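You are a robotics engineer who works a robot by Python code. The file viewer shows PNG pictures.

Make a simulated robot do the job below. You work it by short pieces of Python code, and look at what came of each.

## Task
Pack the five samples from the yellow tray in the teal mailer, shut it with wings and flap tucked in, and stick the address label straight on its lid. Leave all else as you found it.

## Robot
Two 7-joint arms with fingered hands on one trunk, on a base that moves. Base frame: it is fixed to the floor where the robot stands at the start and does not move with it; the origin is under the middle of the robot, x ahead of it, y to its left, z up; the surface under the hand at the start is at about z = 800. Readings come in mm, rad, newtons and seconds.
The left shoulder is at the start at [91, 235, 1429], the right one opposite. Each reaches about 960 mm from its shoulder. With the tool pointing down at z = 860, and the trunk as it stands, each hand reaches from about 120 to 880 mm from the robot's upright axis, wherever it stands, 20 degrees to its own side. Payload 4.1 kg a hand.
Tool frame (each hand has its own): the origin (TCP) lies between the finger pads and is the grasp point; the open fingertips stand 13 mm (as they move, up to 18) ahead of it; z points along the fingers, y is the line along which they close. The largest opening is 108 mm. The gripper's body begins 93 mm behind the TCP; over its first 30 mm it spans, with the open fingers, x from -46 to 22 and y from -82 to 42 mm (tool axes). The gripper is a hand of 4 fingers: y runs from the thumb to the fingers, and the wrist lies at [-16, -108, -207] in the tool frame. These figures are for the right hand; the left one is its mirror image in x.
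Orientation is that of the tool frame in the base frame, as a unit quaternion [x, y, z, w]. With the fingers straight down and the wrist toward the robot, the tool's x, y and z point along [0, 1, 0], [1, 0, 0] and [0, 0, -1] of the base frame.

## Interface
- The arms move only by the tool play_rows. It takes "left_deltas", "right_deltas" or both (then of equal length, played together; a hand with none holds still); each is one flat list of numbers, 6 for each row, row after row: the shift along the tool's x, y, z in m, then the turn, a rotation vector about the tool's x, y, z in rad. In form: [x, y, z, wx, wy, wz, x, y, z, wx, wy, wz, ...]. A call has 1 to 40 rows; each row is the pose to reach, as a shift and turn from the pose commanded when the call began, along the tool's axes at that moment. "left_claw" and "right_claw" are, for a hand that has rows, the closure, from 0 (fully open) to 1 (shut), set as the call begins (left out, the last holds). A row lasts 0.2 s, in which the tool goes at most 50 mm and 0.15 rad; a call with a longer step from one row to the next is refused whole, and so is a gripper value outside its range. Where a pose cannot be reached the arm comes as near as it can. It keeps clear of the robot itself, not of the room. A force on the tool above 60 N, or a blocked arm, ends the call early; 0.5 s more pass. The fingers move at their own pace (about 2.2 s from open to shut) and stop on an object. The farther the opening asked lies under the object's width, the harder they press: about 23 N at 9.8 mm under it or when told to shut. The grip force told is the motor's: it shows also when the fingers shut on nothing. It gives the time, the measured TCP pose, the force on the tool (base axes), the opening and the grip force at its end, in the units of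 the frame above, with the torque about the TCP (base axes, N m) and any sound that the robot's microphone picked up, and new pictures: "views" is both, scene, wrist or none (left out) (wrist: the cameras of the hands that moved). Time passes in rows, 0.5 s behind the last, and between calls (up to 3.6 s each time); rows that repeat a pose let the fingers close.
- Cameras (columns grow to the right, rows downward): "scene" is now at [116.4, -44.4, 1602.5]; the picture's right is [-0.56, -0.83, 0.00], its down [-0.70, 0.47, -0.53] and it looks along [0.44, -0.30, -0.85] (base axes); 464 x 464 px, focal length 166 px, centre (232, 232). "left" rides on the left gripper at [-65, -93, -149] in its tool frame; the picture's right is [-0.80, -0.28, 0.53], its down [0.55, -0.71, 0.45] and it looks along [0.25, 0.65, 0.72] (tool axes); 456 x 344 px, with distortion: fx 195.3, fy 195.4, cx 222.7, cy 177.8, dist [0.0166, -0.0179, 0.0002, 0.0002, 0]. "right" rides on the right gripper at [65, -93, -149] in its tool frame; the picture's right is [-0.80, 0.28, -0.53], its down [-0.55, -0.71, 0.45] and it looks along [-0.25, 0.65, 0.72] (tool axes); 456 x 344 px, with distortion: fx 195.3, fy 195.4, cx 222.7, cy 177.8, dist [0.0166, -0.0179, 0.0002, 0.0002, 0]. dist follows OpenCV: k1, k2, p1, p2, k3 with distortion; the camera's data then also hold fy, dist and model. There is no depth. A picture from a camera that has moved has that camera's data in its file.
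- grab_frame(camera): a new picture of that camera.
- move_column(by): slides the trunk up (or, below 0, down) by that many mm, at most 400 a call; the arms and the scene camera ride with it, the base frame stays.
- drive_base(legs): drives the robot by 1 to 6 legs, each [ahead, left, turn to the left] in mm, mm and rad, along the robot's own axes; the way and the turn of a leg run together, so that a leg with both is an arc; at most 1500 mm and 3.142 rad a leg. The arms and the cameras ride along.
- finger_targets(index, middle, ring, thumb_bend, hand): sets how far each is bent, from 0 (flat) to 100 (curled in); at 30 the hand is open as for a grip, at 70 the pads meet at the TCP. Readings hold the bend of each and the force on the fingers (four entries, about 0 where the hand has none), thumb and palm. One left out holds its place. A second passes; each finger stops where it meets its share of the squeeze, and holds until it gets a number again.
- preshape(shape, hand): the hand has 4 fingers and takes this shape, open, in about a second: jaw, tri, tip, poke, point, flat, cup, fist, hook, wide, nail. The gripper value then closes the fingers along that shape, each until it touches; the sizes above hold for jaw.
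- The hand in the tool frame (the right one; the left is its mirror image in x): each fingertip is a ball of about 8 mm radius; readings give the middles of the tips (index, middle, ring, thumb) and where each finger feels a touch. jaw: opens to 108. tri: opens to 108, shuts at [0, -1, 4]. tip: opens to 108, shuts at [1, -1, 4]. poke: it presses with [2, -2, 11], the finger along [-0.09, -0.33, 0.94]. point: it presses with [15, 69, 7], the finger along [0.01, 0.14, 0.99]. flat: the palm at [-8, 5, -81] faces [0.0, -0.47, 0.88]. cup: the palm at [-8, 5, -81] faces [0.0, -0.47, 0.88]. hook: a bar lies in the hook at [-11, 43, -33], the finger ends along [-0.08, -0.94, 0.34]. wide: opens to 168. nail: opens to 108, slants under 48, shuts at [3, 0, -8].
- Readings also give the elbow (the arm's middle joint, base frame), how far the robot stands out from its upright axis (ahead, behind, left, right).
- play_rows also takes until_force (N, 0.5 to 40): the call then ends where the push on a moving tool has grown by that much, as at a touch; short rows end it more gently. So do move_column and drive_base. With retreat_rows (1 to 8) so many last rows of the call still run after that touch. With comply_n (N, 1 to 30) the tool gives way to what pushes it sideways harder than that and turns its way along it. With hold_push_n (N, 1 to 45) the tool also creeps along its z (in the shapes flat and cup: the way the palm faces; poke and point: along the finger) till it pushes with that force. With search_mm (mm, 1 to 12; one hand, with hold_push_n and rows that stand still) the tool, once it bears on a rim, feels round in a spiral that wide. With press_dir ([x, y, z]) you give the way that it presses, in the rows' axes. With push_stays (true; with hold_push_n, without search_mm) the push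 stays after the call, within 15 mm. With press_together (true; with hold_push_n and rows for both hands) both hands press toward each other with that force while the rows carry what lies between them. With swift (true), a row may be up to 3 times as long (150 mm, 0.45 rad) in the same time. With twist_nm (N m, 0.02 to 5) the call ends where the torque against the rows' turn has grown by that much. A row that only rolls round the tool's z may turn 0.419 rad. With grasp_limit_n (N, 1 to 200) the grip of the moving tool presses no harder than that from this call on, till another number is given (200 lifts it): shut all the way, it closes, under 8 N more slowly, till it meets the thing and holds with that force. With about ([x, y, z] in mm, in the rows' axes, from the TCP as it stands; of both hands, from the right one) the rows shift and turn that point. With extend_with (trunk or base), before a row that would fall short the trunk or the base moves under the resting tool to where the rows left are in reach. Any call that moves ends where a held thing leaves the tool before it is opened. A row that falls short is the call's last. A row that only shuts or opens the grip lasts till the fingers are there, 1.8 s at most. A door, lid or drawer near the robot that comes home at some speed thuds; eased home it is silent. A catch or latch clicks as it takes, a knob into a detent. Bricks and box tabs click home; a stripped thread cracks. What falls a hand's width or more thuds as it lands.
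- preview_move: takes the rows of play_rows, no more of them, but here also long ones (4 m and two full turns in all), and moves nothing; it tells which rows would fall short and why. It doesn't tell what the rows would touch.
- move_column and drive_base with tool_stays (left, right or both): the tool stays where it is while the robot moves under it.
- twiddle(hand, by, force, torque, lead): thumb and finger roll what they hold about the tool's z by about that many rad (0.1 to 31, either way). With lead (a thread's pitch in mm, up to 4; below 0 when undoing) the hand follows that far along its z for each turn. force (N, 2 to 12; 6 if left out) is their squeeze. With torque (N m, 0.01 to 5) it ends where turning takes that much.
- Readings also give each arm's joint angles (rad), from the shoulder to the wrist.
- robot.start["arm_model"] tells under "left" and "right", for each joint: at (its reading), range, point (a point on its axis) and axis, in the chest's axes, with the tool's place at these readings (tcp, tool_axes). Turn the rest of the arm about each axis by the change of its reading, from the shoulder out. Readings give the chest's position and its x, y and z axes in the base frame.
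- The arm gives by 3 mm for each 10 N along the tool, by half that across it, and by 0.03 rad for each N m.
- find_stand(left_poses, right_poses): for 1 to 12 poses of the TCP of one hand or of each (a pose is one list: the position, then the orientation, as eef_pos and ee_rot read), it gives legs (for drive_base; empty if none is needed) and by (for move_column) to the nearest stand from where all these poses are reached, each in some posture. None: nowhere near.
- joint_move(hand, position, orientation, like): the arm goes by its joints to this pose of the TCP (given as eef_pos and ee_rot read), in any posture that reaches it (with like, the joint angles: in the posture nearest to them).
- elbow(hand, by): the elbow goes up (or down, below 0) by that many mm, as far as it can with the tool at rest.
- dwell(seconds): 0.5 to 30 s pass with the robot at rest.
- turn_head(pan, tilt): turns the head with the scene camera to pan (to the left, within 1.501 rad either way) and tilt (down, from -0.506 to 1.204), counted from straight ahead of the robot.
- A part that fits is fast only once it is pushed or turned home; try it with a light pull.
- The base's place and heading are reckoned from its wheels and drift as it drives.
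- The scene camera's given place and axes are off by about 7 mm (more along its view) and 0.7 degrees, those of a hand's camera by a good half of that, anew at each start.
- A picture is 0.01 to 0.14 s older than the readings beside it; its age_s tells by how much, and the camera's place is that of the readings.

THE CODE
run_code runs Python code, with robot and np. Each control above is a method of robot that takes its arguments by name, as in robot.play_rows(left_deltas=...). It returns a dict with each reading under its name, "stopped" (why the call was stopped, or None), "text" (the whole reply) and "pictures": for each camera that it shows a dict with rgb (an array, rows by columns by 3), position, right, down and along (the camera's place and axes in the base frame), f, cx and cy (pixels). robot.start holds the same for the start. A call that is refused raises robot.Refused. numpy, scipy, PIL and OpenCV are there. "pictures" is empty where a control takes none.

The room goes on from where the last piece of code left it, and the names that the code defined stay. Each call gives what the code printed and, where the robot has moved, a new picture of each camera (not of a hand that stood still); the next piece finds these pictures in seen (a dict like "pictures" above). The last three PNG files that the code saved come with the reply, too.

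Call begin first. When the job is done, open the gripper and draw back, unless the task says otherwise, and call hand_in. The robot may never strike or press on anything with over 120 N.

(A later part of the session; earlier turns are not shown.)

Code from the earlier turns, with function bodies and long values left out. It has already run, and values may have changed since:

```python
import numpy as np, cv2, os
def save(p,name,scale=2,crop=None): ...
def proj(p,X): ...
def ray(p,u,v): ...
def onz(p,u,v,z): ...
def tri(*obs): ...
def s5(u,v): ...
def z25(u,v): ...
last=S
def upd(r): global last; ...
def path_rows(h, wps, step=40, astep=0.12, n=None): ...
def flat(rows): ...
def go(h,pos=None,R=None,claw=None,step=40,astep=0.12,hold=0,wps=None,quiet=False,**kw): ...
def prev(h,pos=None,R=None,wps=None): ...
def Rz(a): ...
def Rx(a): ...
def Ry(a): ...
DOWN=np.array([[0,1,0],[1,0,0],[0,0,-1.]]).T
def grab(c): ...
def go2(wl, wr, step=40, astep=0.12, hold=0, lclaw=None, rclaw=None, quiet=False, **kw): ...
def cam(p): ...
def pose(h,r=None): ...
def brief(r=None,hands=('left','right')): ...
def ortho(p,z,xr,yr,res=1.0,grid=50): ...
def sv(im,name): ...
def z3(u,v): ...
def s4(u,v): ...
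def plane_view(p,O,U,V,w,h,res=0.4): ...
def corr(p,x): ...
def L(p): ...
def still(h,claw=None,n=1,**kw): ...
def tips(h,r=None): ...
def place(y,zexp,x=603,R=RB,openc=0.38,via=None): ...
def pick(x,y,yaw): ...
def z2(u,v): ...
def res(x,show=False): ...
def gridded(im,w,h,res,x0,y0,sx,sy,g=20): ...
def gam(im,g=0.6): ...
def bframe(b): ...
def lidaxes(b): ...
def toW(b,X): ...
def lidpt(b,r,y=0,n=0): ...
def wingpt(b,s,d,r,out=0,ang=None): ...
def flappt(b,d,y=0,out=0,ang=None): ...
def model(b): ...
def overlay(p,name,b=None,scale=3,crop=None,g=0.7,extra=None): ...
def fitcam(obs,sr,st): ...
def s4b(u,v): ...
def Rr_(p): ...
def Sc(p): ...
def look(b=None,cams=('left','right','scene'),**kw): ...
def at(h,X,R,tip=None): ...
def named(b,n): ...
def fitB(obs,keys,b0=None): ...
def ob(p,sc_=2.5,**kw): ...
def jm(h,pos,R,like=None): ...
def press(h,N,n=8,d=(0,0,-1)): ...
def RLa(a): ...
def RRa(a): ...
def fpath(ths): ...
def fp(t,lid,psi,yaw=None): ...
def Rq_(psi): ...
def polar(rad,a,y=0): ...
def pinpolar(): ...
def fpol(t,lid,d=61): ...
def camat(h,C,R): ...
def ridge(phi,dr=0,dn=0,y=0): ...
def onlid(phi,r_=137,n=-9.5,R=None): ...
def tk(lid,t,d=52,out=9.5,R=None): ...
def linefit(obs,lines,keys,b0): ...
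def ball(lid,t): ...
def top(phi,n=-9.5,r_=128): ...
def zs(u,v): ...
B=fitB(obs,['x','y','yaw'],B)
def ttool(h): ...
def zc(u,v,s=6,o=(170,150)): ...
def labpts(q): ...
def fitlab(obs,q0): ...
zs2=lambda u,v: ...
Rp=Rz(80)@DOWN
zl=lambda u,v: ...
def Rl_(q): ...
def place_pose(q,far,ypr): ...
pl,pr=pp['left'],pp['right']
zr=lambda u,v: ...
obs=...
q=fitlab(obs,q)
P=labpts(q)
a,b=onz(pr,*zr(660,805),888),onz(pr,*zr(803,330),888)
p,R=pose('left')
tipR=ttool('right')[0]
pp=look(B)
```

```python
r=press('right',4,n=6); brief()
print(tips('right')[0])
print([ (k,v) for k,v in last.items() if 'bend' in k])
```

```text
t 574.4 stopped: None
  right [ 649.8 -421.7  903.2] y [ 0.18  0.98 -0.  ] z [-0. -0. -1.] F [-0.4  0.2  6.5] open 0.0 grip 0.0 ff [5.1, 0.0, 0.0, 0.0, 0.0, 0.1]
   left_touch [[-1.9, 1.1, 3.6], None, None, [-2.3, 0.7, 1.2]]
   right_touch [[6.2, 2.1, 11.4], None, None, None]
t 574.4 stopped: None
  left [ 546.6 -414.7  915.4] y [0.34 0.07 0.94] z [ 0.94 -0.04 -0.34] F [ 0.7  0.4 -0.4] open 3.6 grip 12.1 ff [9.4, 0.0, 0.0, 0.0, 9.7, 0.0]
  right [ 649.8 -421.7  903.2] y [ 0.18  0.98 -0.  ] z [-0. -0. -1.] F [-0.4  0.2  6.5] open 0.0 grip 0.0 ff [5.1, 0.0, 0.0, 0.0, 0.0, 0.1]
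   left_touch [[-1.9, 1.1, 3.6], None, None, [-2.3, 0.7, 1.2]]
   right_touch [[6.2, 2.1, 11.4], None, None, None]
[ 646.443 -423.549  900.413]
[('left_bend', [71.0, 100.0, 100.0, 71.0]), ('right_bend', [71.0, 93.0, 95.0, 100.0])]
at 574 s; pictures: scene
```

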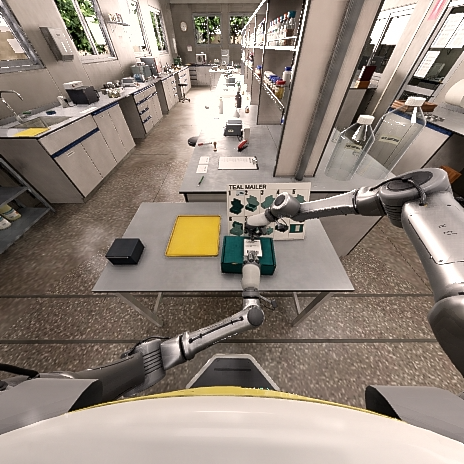

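```python
upd(robot.finger_targets(index=61,thumb_bend=68,hand='left')); brief()
print(tips('left')[[0,3]], tips('right')[0])
pr=Rr_(grab('right')); save(pr,'a.png',2.5)
pl=L(grab('left')); save(pl,'b.png',6,crop=(170,150,360,320))
```

```text
t 575.8 stopped: None
  left [ 546.6 -414.7  915.3] y [0.34 0.07 0.94] z [ 0.94 -0.04 -0.34] F [ 0.3  1.5 -1.4] open 7.7 grip 0.2 ff [0.0, 0.1, 0.0, 0.1, 0.3, 0.0]
  right [ 650.  -421.5  906. ] y [ 0.18  0.98 -0.  ] z [-0. -0. -1.] F [ 1.  -0.2  4.7] open 0.0 grip 0.1 ff [5.1, 0.0, 0.1, 0.0, 0.1, 0.1]
   left_touch [None, None, None, [-1.5, 3.0, 1.2]]
   right_touch [[5.2, 5.5, 12.7], None, None, None]
[[ 555.434 -414.91   930.223]
 [ 546.549 -416.91   909.28 ]] [ 648.882 -417.891  901.301]
at 576 s; pictures: scene, left, a.png, b.png
```

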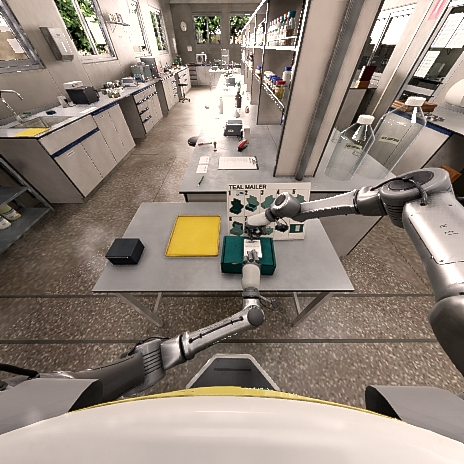

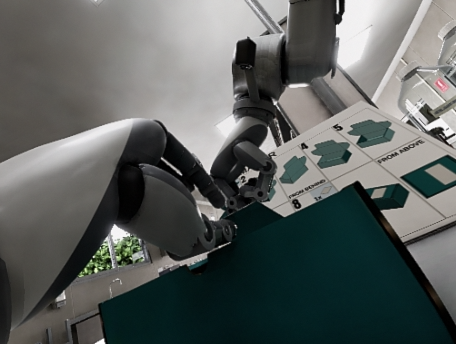

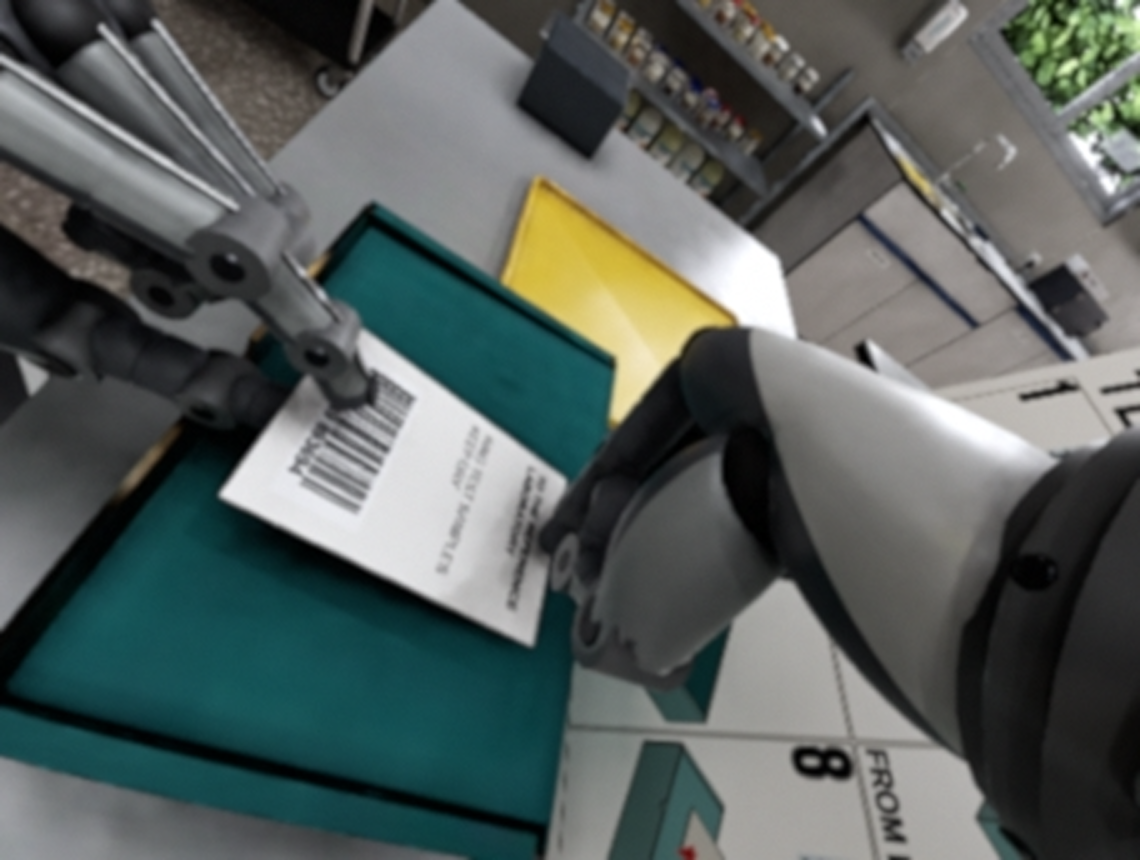

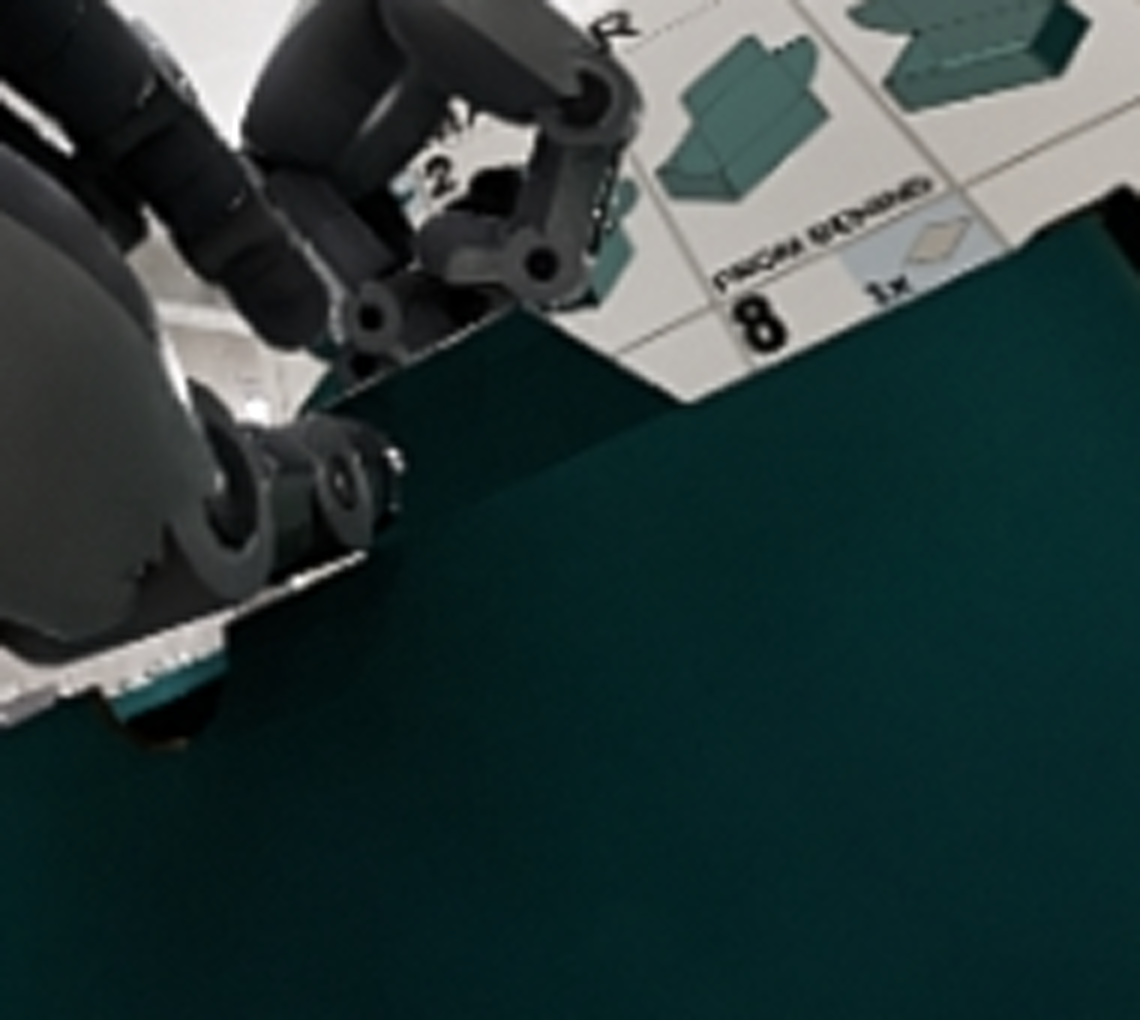

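```python
p,R=pose('left')
go('left',wps=[(p+[-16,0.7,1],R),(p+[-35,1.4,3],R)],step=3,hold=2)
brief(hands=('right',))
pr=Rr_(grab('right')); save(pr,'a.png',2.5)
sv(ortho(pr,888,(490,710),(-560,-260),res=0.3,grid=50),'c.png')
```

```text
t 579.7 stopped: None
  left [ 511.6 -412.4  919. ] y [0.34 0.07 0.94] z [ 0.94 -0.04 -0.34] F [-0.3 -0.3  0.9] open 16.3 grip 0.1 ff [0.0, 0.0, 0.1, 0.0, 0.1, 0.0]
   right_touch [[6.0, 2.4, 12.3], None, None, None]
t 579.7 stopped: None
  right [ 649.9 -422.   902.3] y [ 0.18  0.98 -0.  ] z [-0. -0. -1.] F [-1.2 -1.   4.5] open 0.0 grip 0.1 ff [5.6, 0.1, 0.1, 0.0, 0.1, 0.0]
   right_touch [[6.0, 2.4, 12.3], None, None, None]
at 580 s; pictures: scene, right, left, a.png, c.png
```

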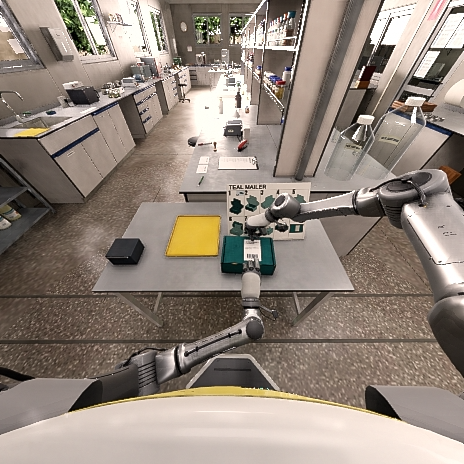

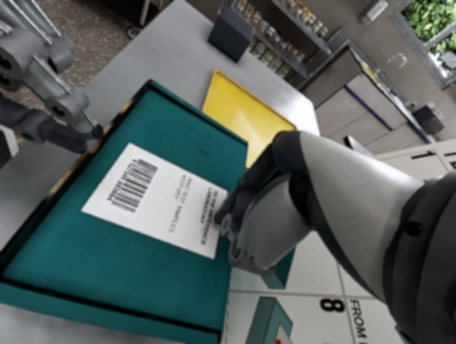

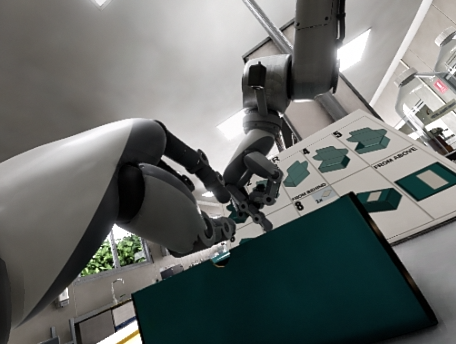

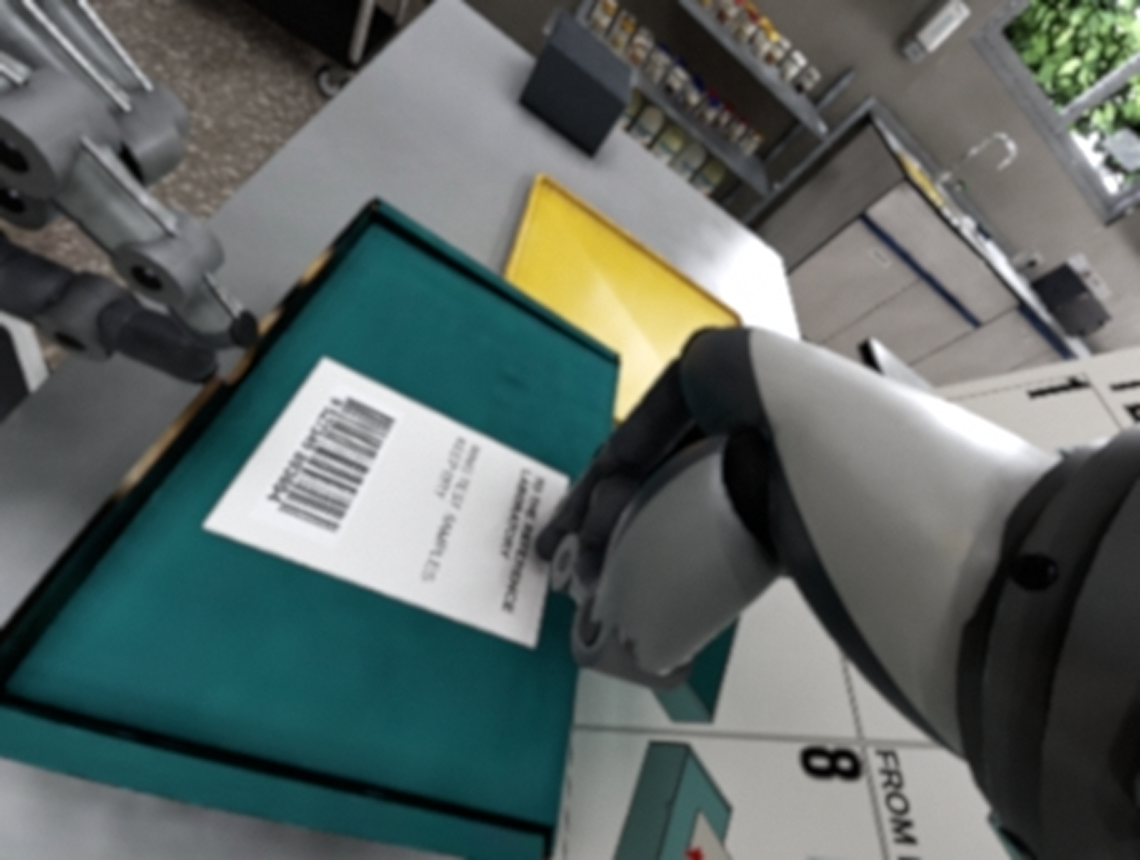

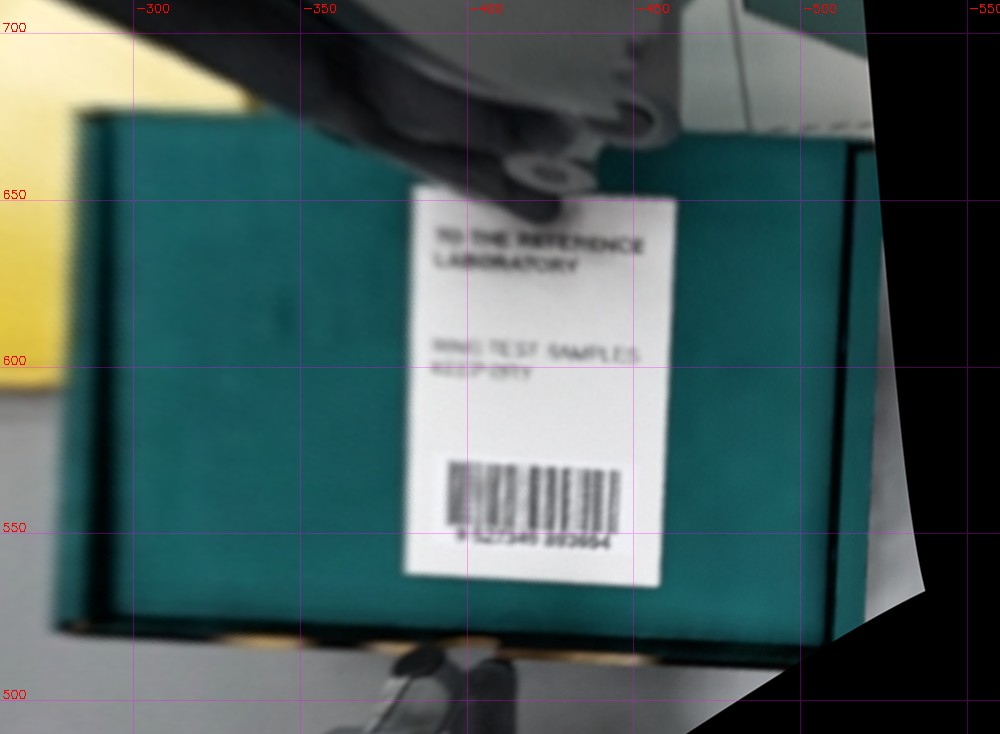

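```python
p,R=pose('left')
go('left',wps=[(p+[-30,0,30],R),([450,-300,1000],Rz(-20)@Ry(-35)@DOWN)],step=25)
p,R=pose('right'); go('right',p+[0,0,14],R,step=7,hold=1)
tipR=ttool('right')[0]; print(tipR)
LCen=np.array([595.0,-420.5]); ya=np.radians(-2.35); ex=np.array([np.cos(ya),np.sin(ya)]); ey=np.array([-np.sin(ya),np.cos(ya)])
def dab(a,b,N=6):
    xy=LCen+a*ex+b*ey; zs_=897+ (a-50)*0.022
    go('right',wps=[at('right',[*xy,zs_+12],Rp,tipR),at('right',[*xy,zs_+3],Rp,tipR)],step=9,hold=1,quiet=True)
    upd(robot.play_rows(right_deltas=[0.]*6*7,hold_push_n=N))
    t=tips('right')[0]; f=last.get('right_finger_forces',None)
    print((a,b),np.round(t,1),last['stopped'],[ (k,v) for k,v in last.items() if k.startswith('right') and 'force' in k][:3], [ (k,v) for k,v in last.items() if 'sound' in k])
    p,R=pose('right'); go('right',p+[0,0,12],R,step=12,quiet=True)
dab(0,0); dab(-25,0); dab(-47,0); dab(25,0)
pp=look(B)
```

```text
t 581.8 stopped: None
  left [ 449.6 -305.2  997.8] y [ 0.76 -0.27  0.59] z [ 0.56 -0.19 -0.81] F [-0.6  1.2 -0.8] open 16.7 grip 0.1 ff [0.0, 0.0, 0.1, 0.0, 0.0, 0.1]
   right_touch [[4.4, 5.7, 11.9], None, None, None]
t 582.8 stopped: None
  right [ 649.3 -421.   915.4] y [ 0.18  0.98 -0.  ] z [-0. -0. -1.] F [-0.4 -0.4  0.3] open 0.0 grip 0.1 ff [0.0, 0.0, 0.1, 0.0, 0.1, 0.1]
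[1.7 1.3 3.6]
(0, 0) [ 592.6 -423.1  896.5] None [('right_wrist_force', [0.2, 1.0, 4.7]), ('right_mean force', [-0.12, 0.83, 4.89]), ('right_grip_force', 0.0)] []
(-25, 0) [ 569.5 -423.4  895.9] None [('right_wrist_force', [-0.4, 2.0, 7.2]), ('right_mean force', [-0.25, 0.89, 4.66]), ('right_grip_force', 0.1)] []
(-47, 0) [ 548.1 -422.8  895. ] None [('right_wrist_force', [0.8, 1.2, 4.8]), ('right_mean force', [0.55, 0.64, 2.73]), ('right_grip_force', 0.1)] []
(25, 0) [ 620.8 -423.   898. ] None [('right_wrist_force', [-1.4, 2.0, 6.6]), ('right_mean force', [-0.37, 0.62, 5.21]), ('right_grip_force', 0.0)] []
at 600 s; pictures: scene, right, left, a.png, b.png, c.png
```

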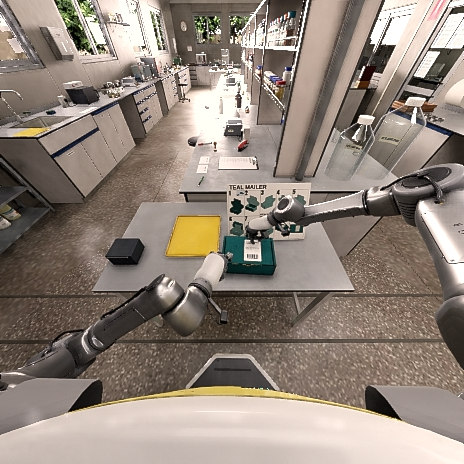

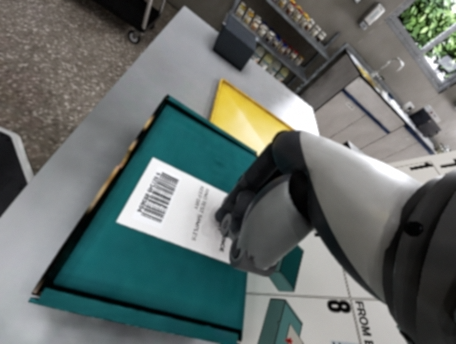

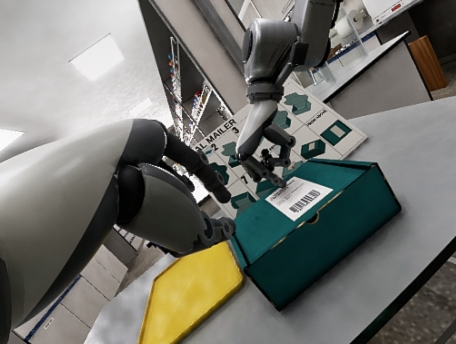

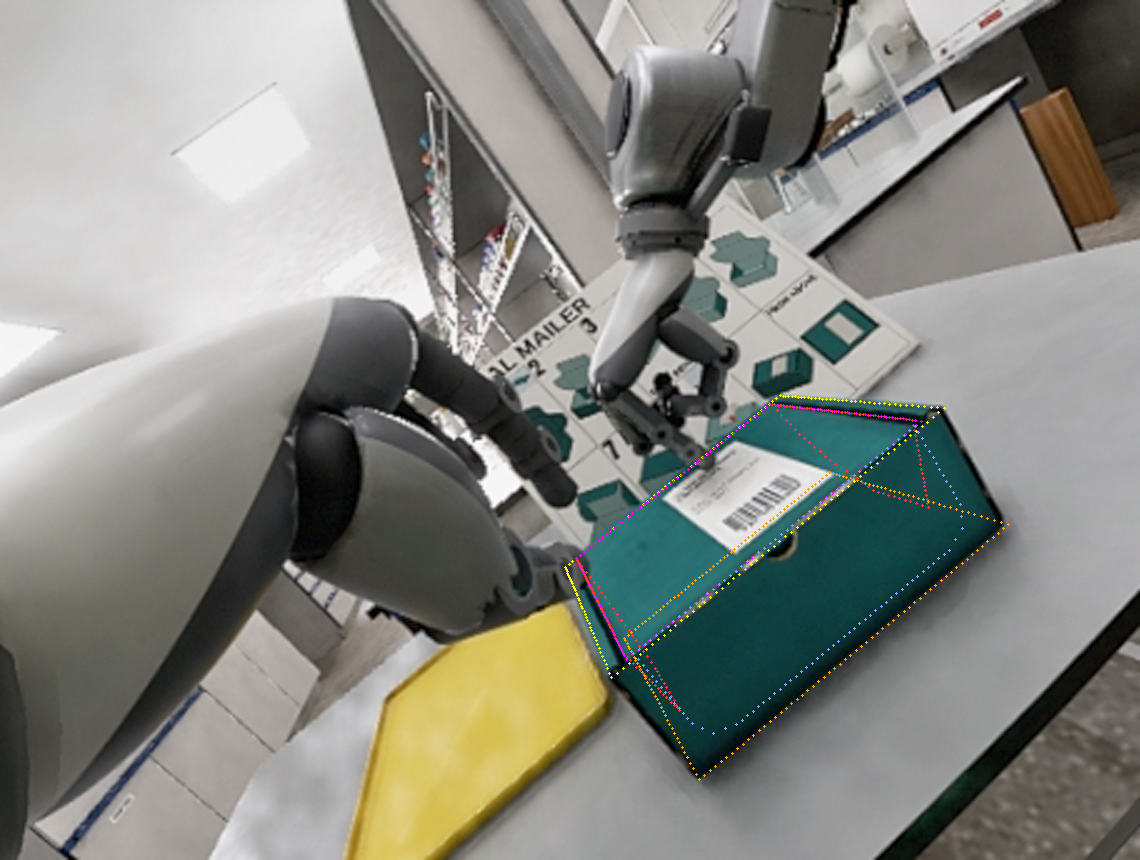

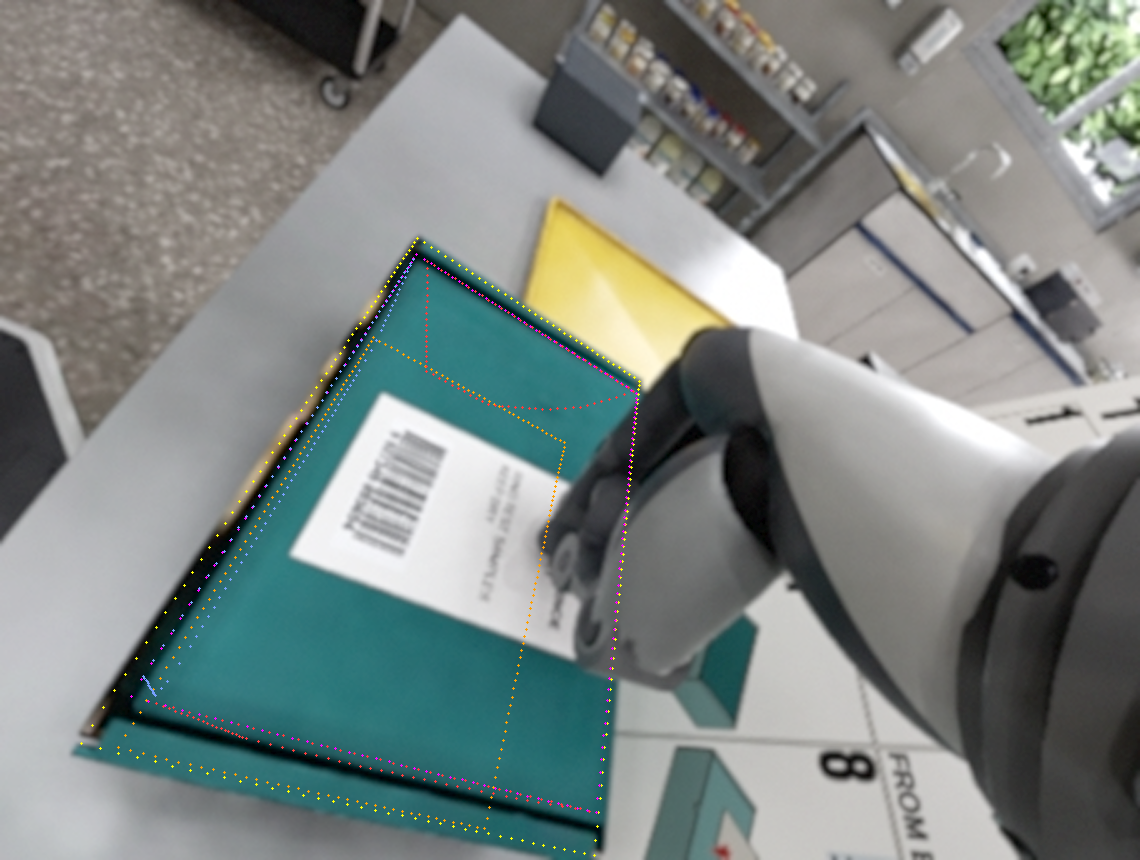

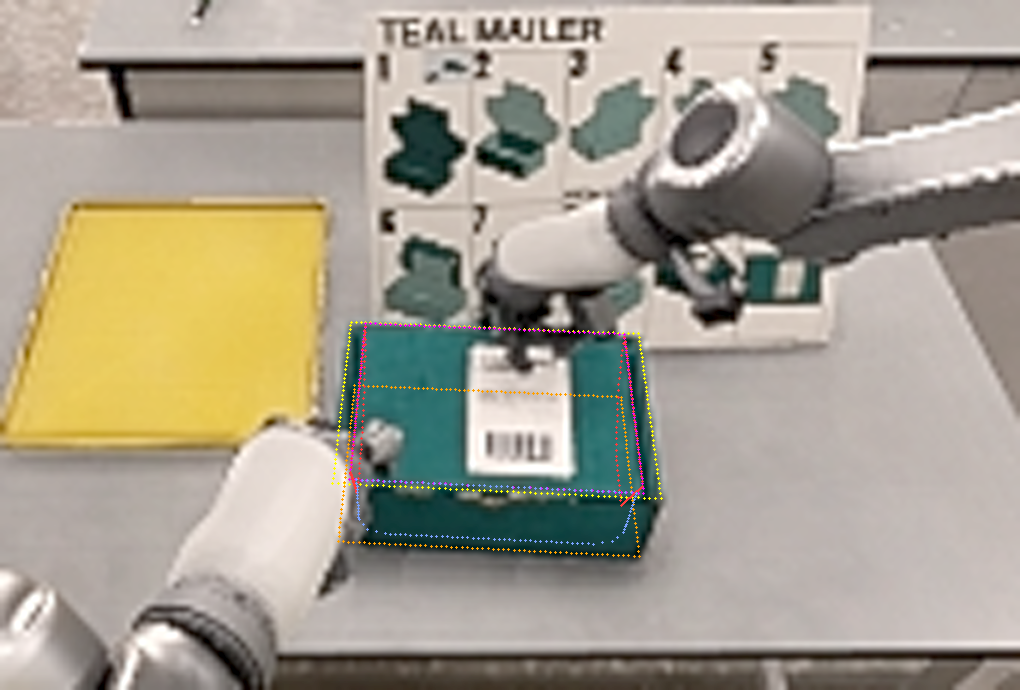

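```python
for a,b in [(47,2),(47,29),(24,29),(0,29),(-24,29),(-47,29),(-47,2),(-47,-25),(-24,-25),(0,-25),(24,-25),(47,-25)]:
    dab(a,b,7)
p,R=pose('right'); go('right',p+[0,-40,60],R,step=20)
pp=look(B)
```

```text
(47, 2) [ 638.  -422.6  898.2] None [('right_wrist_force', [-0.2, 0.8, 7.9]), ('right_mean force', [-0.18, 1.3, 5.44]), ('right_grip_force', 0.1)] []
(47, 29) [ 642.  -394.7  898.8] None [('right_wrist_force', [-0.1, 2.3, 7.9]), ('right_mean force', [-0.08, 1.67, 5.25]), ('right_grip_force', 0.0)] []
(24, 29) [ 618.3 -395.5  898.9] None [('right_wrist_force', [-1.7, 1.9, 7.3]), ('right_mean force', [-0.66, 1.72, 5.32]), ('right_grip_force', 0.1)] []
(0, 29) [ 596.9 -394.4  896.7] None [('right_wrist_force', [-1.0, 0.6, 8.1]), ('right_mean force', [-0.38, 0.81, 5.79]), ('right_grip_force', 0.1)] []
(-24, 29) [ 571.7 -391.8  896.4] None [('right_wrist_force', [-0.2, 1.6, 6.7]), ('right_mean force', [-0.31, 1.36, 5.03]), ('right_grip_force', 0.3)] []
(-47, 29) [ 547.9 -390.3  894.3] None [('right_wrist_force', [0.8, 2.7, 7.1]), ('right_mean force', [0.61, 1.08, 5.7]), ('right_grip_force', 0.0)] []
(-47, 2) [ 545.1 -416.7  893.7] None [('right_wrist_force', [-0.6, 2.5, 7.2]), ('right_mean force', [0.3, 1.38, 5.19]), ('right_grip_force', 0.0)] []
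(-47, -25) [ 546.5 -447.4  895.3] None [('right_wrist_force', [-1.5, 1.1, 7.2]), ('right_mean force', [0.01, 1.29, 4.78]), ('right_grip_force', 0.0)] []
(-24, -25) [ 569.  -444.   895.4] None [('right_wrist_force', [0.6, 1.8, 7.6]), ('right_mean force', [0.64, 1.05, 5.29]), ('right_grip_force', 0.1)] []
(0, -25) [ 594.7 -447.7  897.2] None [('right_wrist_force', [-0.2, 1.0, 7.7]), ('right_mean force', [0.56, 0.67, 4.88]), ('right_grip_force', 0.1)] []
(24, -25) [ 617.4 -447.3  898.5] None [('right_wrist_force', [0.6, 1.4, 7.6]), ('right_mean force', [0.77, 1.14, 5.07]), ('right_grip_force', 0.1)] []
(47, -25) [ 642.  -451.   898.4] None [('right_wrist_force', [0.2, 0.7, 8.0]), ('right_mean force', [0.35, 1.48, 5.52]), ('right_grip_force', 0.1)] []
t 645.1 stopped: None
  right [ 641.6 -492.7  969.9] y [0.17 0.98 0.  ] z [ 0.  0. -1.] F [-1.  -0.5  0.7] open 0.0 grip 0.1 ff [0.1, 0.1, 0.1, 0.0, 0.1, 0.0]
at 645 s; pictures: scene, right, a.png, b.png, c.png
```

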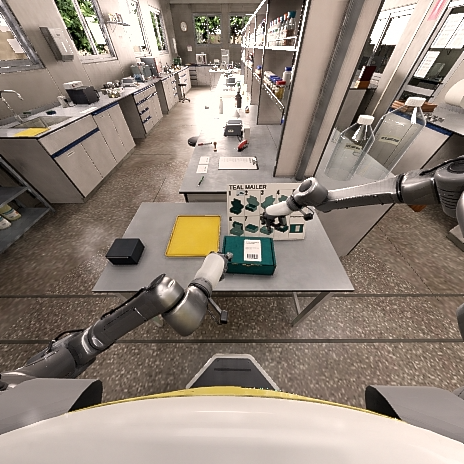

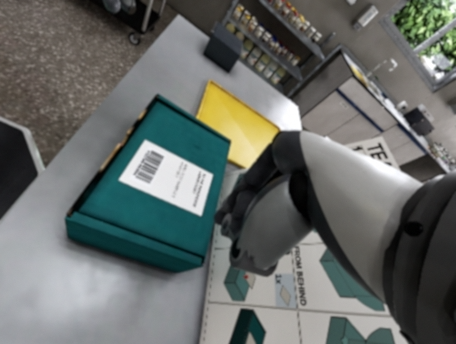

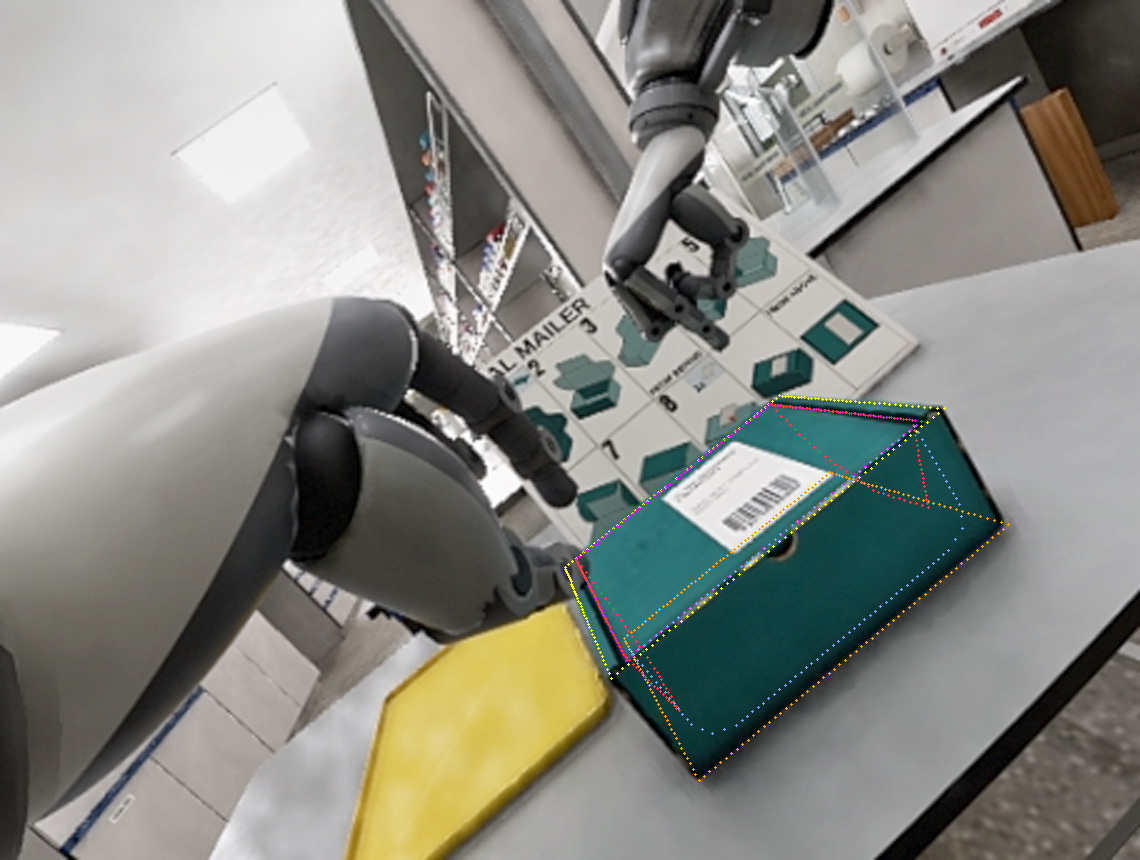

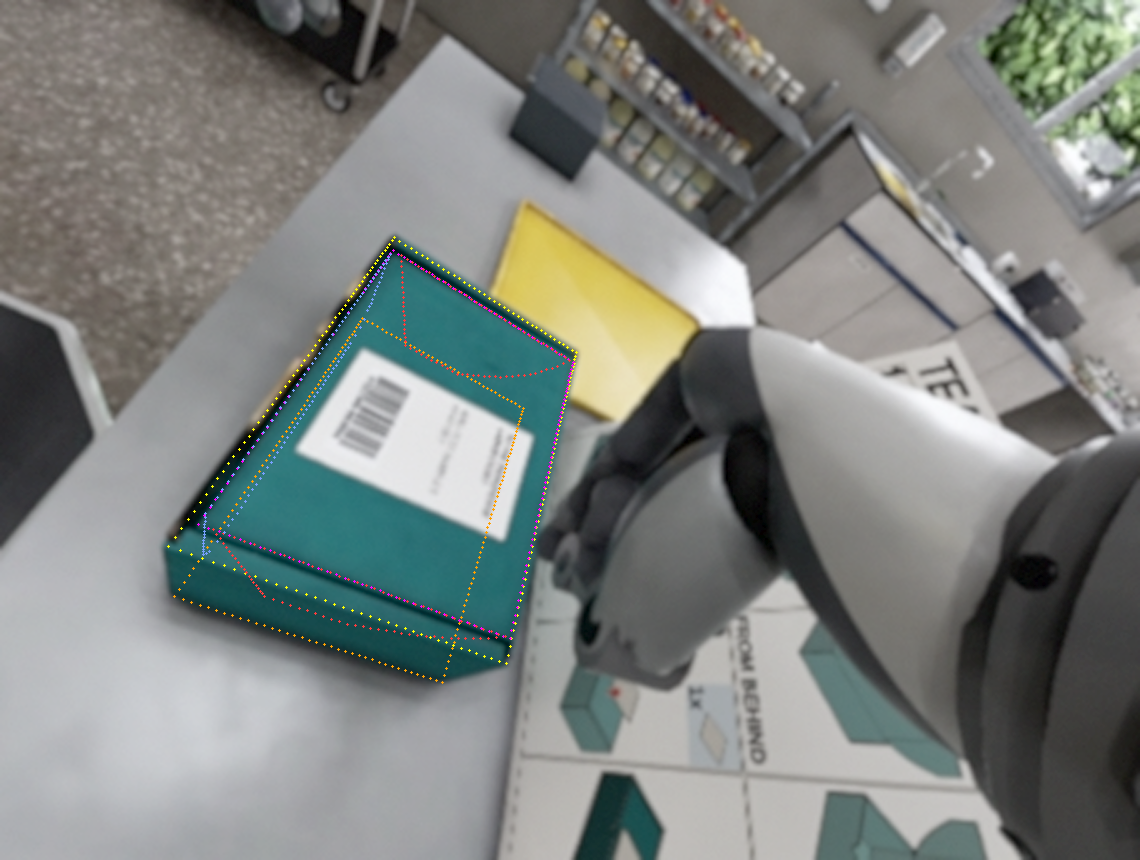

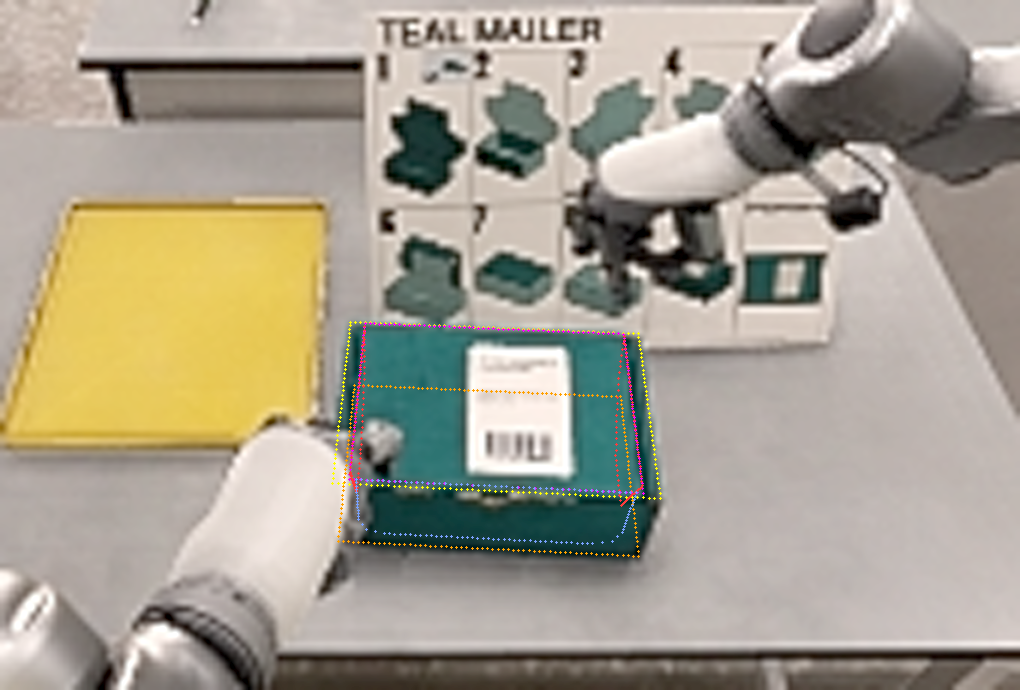

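```python
upd(robot.preshape(shape='poke',hand='left'))
tipL=ttool('left')[0]
Rn=Rz(-20)@Ry(-45)@DOWN
Xf=toW(B,[-155,-21,0]); print(Xf)
go('left',wps=[at('left',[460,-400,930],Rn,tipL),at('left',[Xf[0]-24,Xf[1],862],Rn,tipL)],step=25,hold=2)
go('left',*at('left',[Xf[0]-10,Xf[1],862],Rn,tipL),step=3,hold=2)
print(tips('left')[0])
xy=LCen+42*ex+1*ey
go('right',wps=[at('right',[*xy,925],Rp,tipR),at('right',[*xy,900],Rp,tipR)],step=12,hold=1)
S0=Sc(grab('scene')); R0=Rr_(grab('right'))
upd(robot.play_rows(right_deltas=[0.]*6*5,hold_push_n=4,press_dir=[0,0,1])); brief()
p,R=pose('right')
d=R.T@np.array([*(-ex),0])
rows=[]
for i in range(1,9): rows+=list(d*0.002*i)+[0,0,0]
upd(robot.play_rows(right_deltas=rows,hold_push_n=4,press_dir=[0,0,1])); brief()
print(tips('right')[0])
R1=Rr_(grab('right'))
sv(ortho(R0,888,(490,710),(-560,-260),res=0.3,grid=50),'a.png');sv(ortho(R1,888,(490,710),(-560,-260),res=0.3,grid=50),'b.png')
```

```text
[ 515.099 -417.603  888.   ]
t 649.3 stopped: None
  left [ 460.1 -410.9  839.9] y [ 0.66 -0.24  0.71] z [ 0.67 -0.24 -0.71] F [ 0.4 -0.5  0.4] open 0.1 grip 0.0 ff [0.1, 0.1, 0.0, 0.1, 0.0, 0.1]
t 650.8 stopped: None
  left [ 472.6 -408.4  840.1] y [ 0.66 -0.24  0.71] z [ 0.66 -0.24 -0.71] F [ 0.2  0.1 -0.1] open 0.1 grip 0.0 ff [0.1, 0.0, 0.0, 0.0, 0.0, 0.1]
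[ 474.94  -411.397  838.955]
t 653.4 stopped: None
  right [ 637.9 -421.5  903.1] y [0.17 0.98 0.  ] z [ 0.  0. -1.] F [-0.4 -0.7 -0.5] open 0.0 grip 0.1 ff [0.0, 0.0, 0.0, 0.0, 0.1, 0.0]
t 654.7 stopped: None
  left [ 472.4 -408.3  840.2] y [ 0.66 -0.24  0.71] z [ 0.67 -0.24 -0.71] F [-0.9 -0.3  0.2] open 0.1 grip 0.1 ff [0.0, 0.1, 0.1, 0.0, 0.1, 0.1]
  right [ 639.5 -422.9  900.8] y [0.17 0.98 0.  ] z [ 0.  0. -1.] F [-0.3  0.5  3.5] open 0.0 grip 0.0 ff [3.9, 0.0, 0.1, 0.1, 0.0, 0.0]
   right_touch [[5.8, 2.9, 10.6], None, None, None]
t 656.8 stopped: None
  left [ 472.5 -408.3  840.3] y [ 0.66 -0.24  0.71] z [ 0.67 -0.24 -0.71] F [0.  0.9 0.1] open 0.1 grip 0.1 ff [0.1, 0.1, 0.0, 0.0, 0.0, 0.0]
  right [ 621.6 -424.4  900.4] y [0.17 0.98 0.  ] z [ 0.  0. -1.] F [ 0.1 -0.4  0.6] open 0.0 grip 0.0 ff [0.3, 0.1, 0.0, 0.0, 0.1, 0.0]
[ 618.357 -425.202  897.893]
at 657 s; pictures: scene, right, left, a.png, b.png
```

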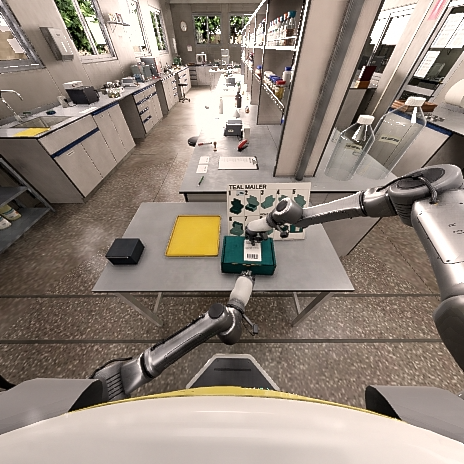

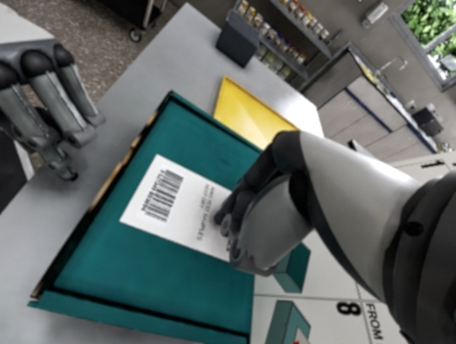

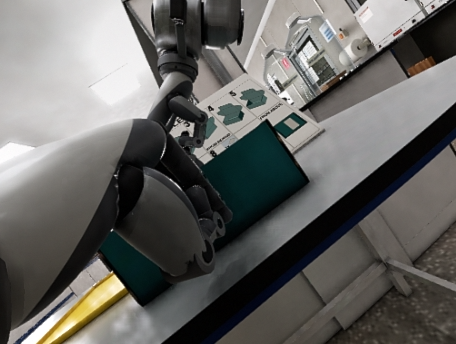

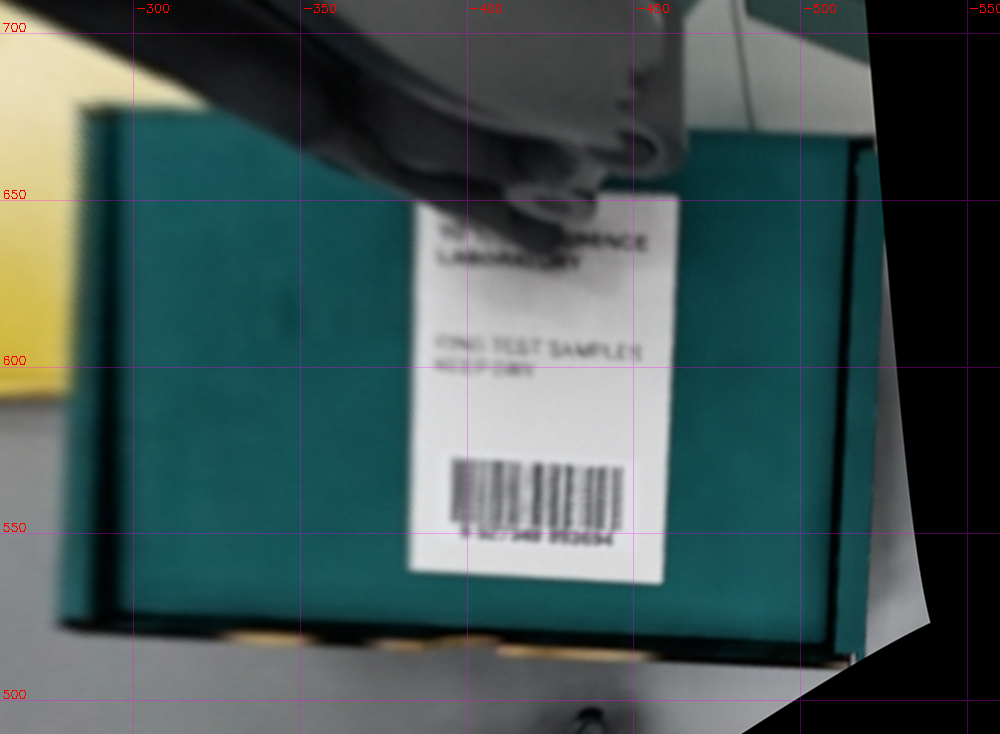

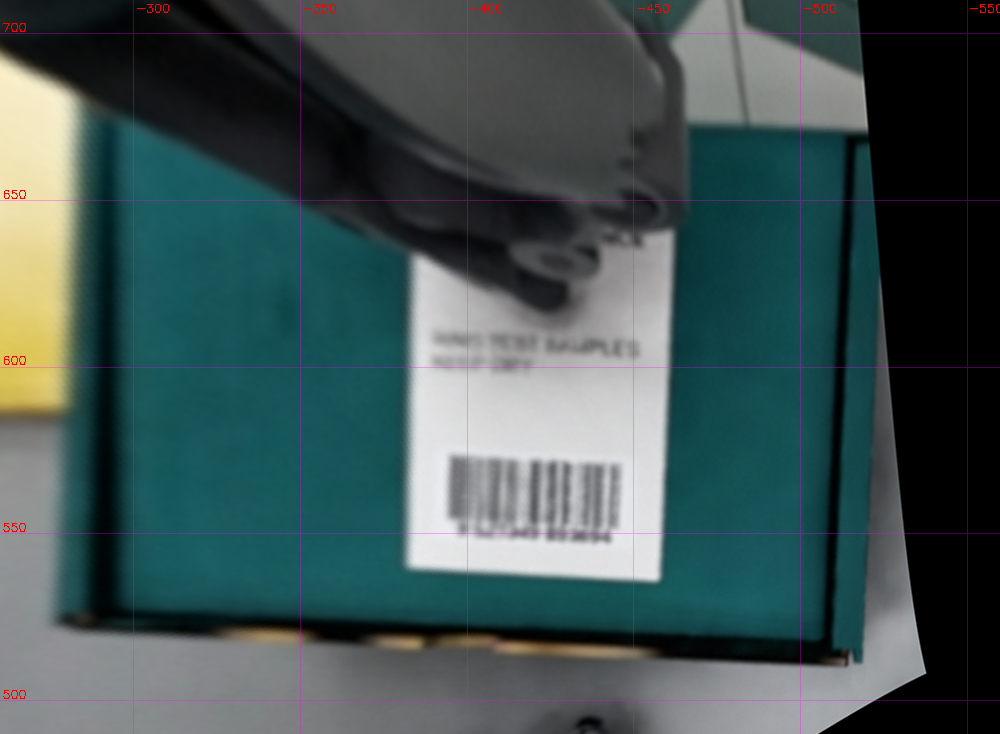

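```python
tipL=ttool('left')[0]; print(tipL)
go('left',*at('left',[Xf[0]-20,Xf[1],860],Rn,tipL),step=8,hold=2)
go('left',*at('left',[Xf[0]-11,Xf[1],860],Rn,tipL),step=3,hold=2)
print(tips('left')[0])
upd(robot.play_rows(right_deltas=[0.]*6*7,hold_push_n=5,press_dir=[0,0,1])); brief()
p,R=pose('right')
d=R.T@np.array([*(-ex),-0.035])
for k in range(2):
    rows=[]
    for i in range(1,13): rows+=list(d*0.001*i)+[0,0,0]
    upd(robot.play_rows(right_deltas=rows,hold_push_n=5,press_dir=[0,0,1])); brief()
    print(tips('right')[0])
R1=Rr_(grab('right'))
sv(ortho(R1,888,(490,710),(-560,-260),res=0.3,grid=50),'b.png')
```

```text
[-2.   1.5  3.1]
t 658.4 stopped: None
  left [ 492.3 -411.9  861. ] y [ 0.66 -0.24  0.71] z [ 0.67 -0.25 -0.7 ] F [ 0.  -0.3  0.2] open 0.1 grip 0.1 ff [0.1, 0.0, 0.0, 0.1, 0.0, 0.0]
t 659.9 stopped: None
  left [ 503.5 -415.2  858.9] y [ 0.66 -0.24  0.71] z [ 0.67 -0.24 -0.71] F [-0.  -0.2  0.7] open 0.1 grip 0.0 ff [0.0, 0.0, 0.0, 0.0, 0.0, 0.1]
[ 505.882 -418.162  857.755]
t 661.7 stopped: None
  left [ 503.3 -415.   859. ] y [ 0.66 -0.25  0.71] z [ 0.67 -0.24 -0.71] F [0.6 0.2 0.1] open 0.1 grip 0.1 ff [0.1, 0.0, 0.1, 0.1, 0.0, 0.0]
  right [ 621.9 -421.1  900.8] y [0.17 0.98 0.  ] z [ 0.  0. -1.] F [0.3 0.1 6.5] open 0.0 grip 0.1 ff [5.5, 0.1, 0.0, 0.1, 0.0, 0.1]
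   right_touch [[6.5, 1.7, 12.4], None, None, None]
t 664.6 stopped: None
  left [ 503.2 -415.3  859.2] y [ 0.66 -0.25  0.71] z [ 0.67 -0.24 -0.71] F [ 0.2 -0.   0.6] open 0.1 grip 0.0 ff [0.0, 0.1, 0.0, 0.0, 0.1, 0.0]
  right [ 610.1 -420.8  898.8] y [0.17 0.99 0.  ] z [ 0.  0. -1.] F [ 0.  -0.1  5.4] open 0.0 grip 0.1 ff [4.1, 0.0, 0.1, 0.0, 0.0, 0.0]
   right_touch [[5.3, 2.6, 12.0], None, None, None]
[ 608.205 -420.065  895.298]
t 667.5 stopped: None
  left [ 503.3 -415.4  859.2] y [ 0.66 -0.25  0.71] z [ 0.67 -0.24 -0.71] F [-0.1  0.7  0.2] open 0.1 grip 0.0 ff [0.0, 0.0, 0.0, 0.0, 0.0, 0.0]
  right [ 599.4 -421.6  900.6] y [0.17 0.98 0.  ] z [ 0.  0. -1.] F [ 1.  -1.5  5.1] open 0.0 grip 0.0 ff [5.4, 0.1, 0.1, 0.0, 0.1, 0.1]
   right_touch [[5.3, 5.9, 12.4], None, None, None]
[ 598.314 -417.739  896.505]
at 668 s; pictures: scene, right, left, b.png
```

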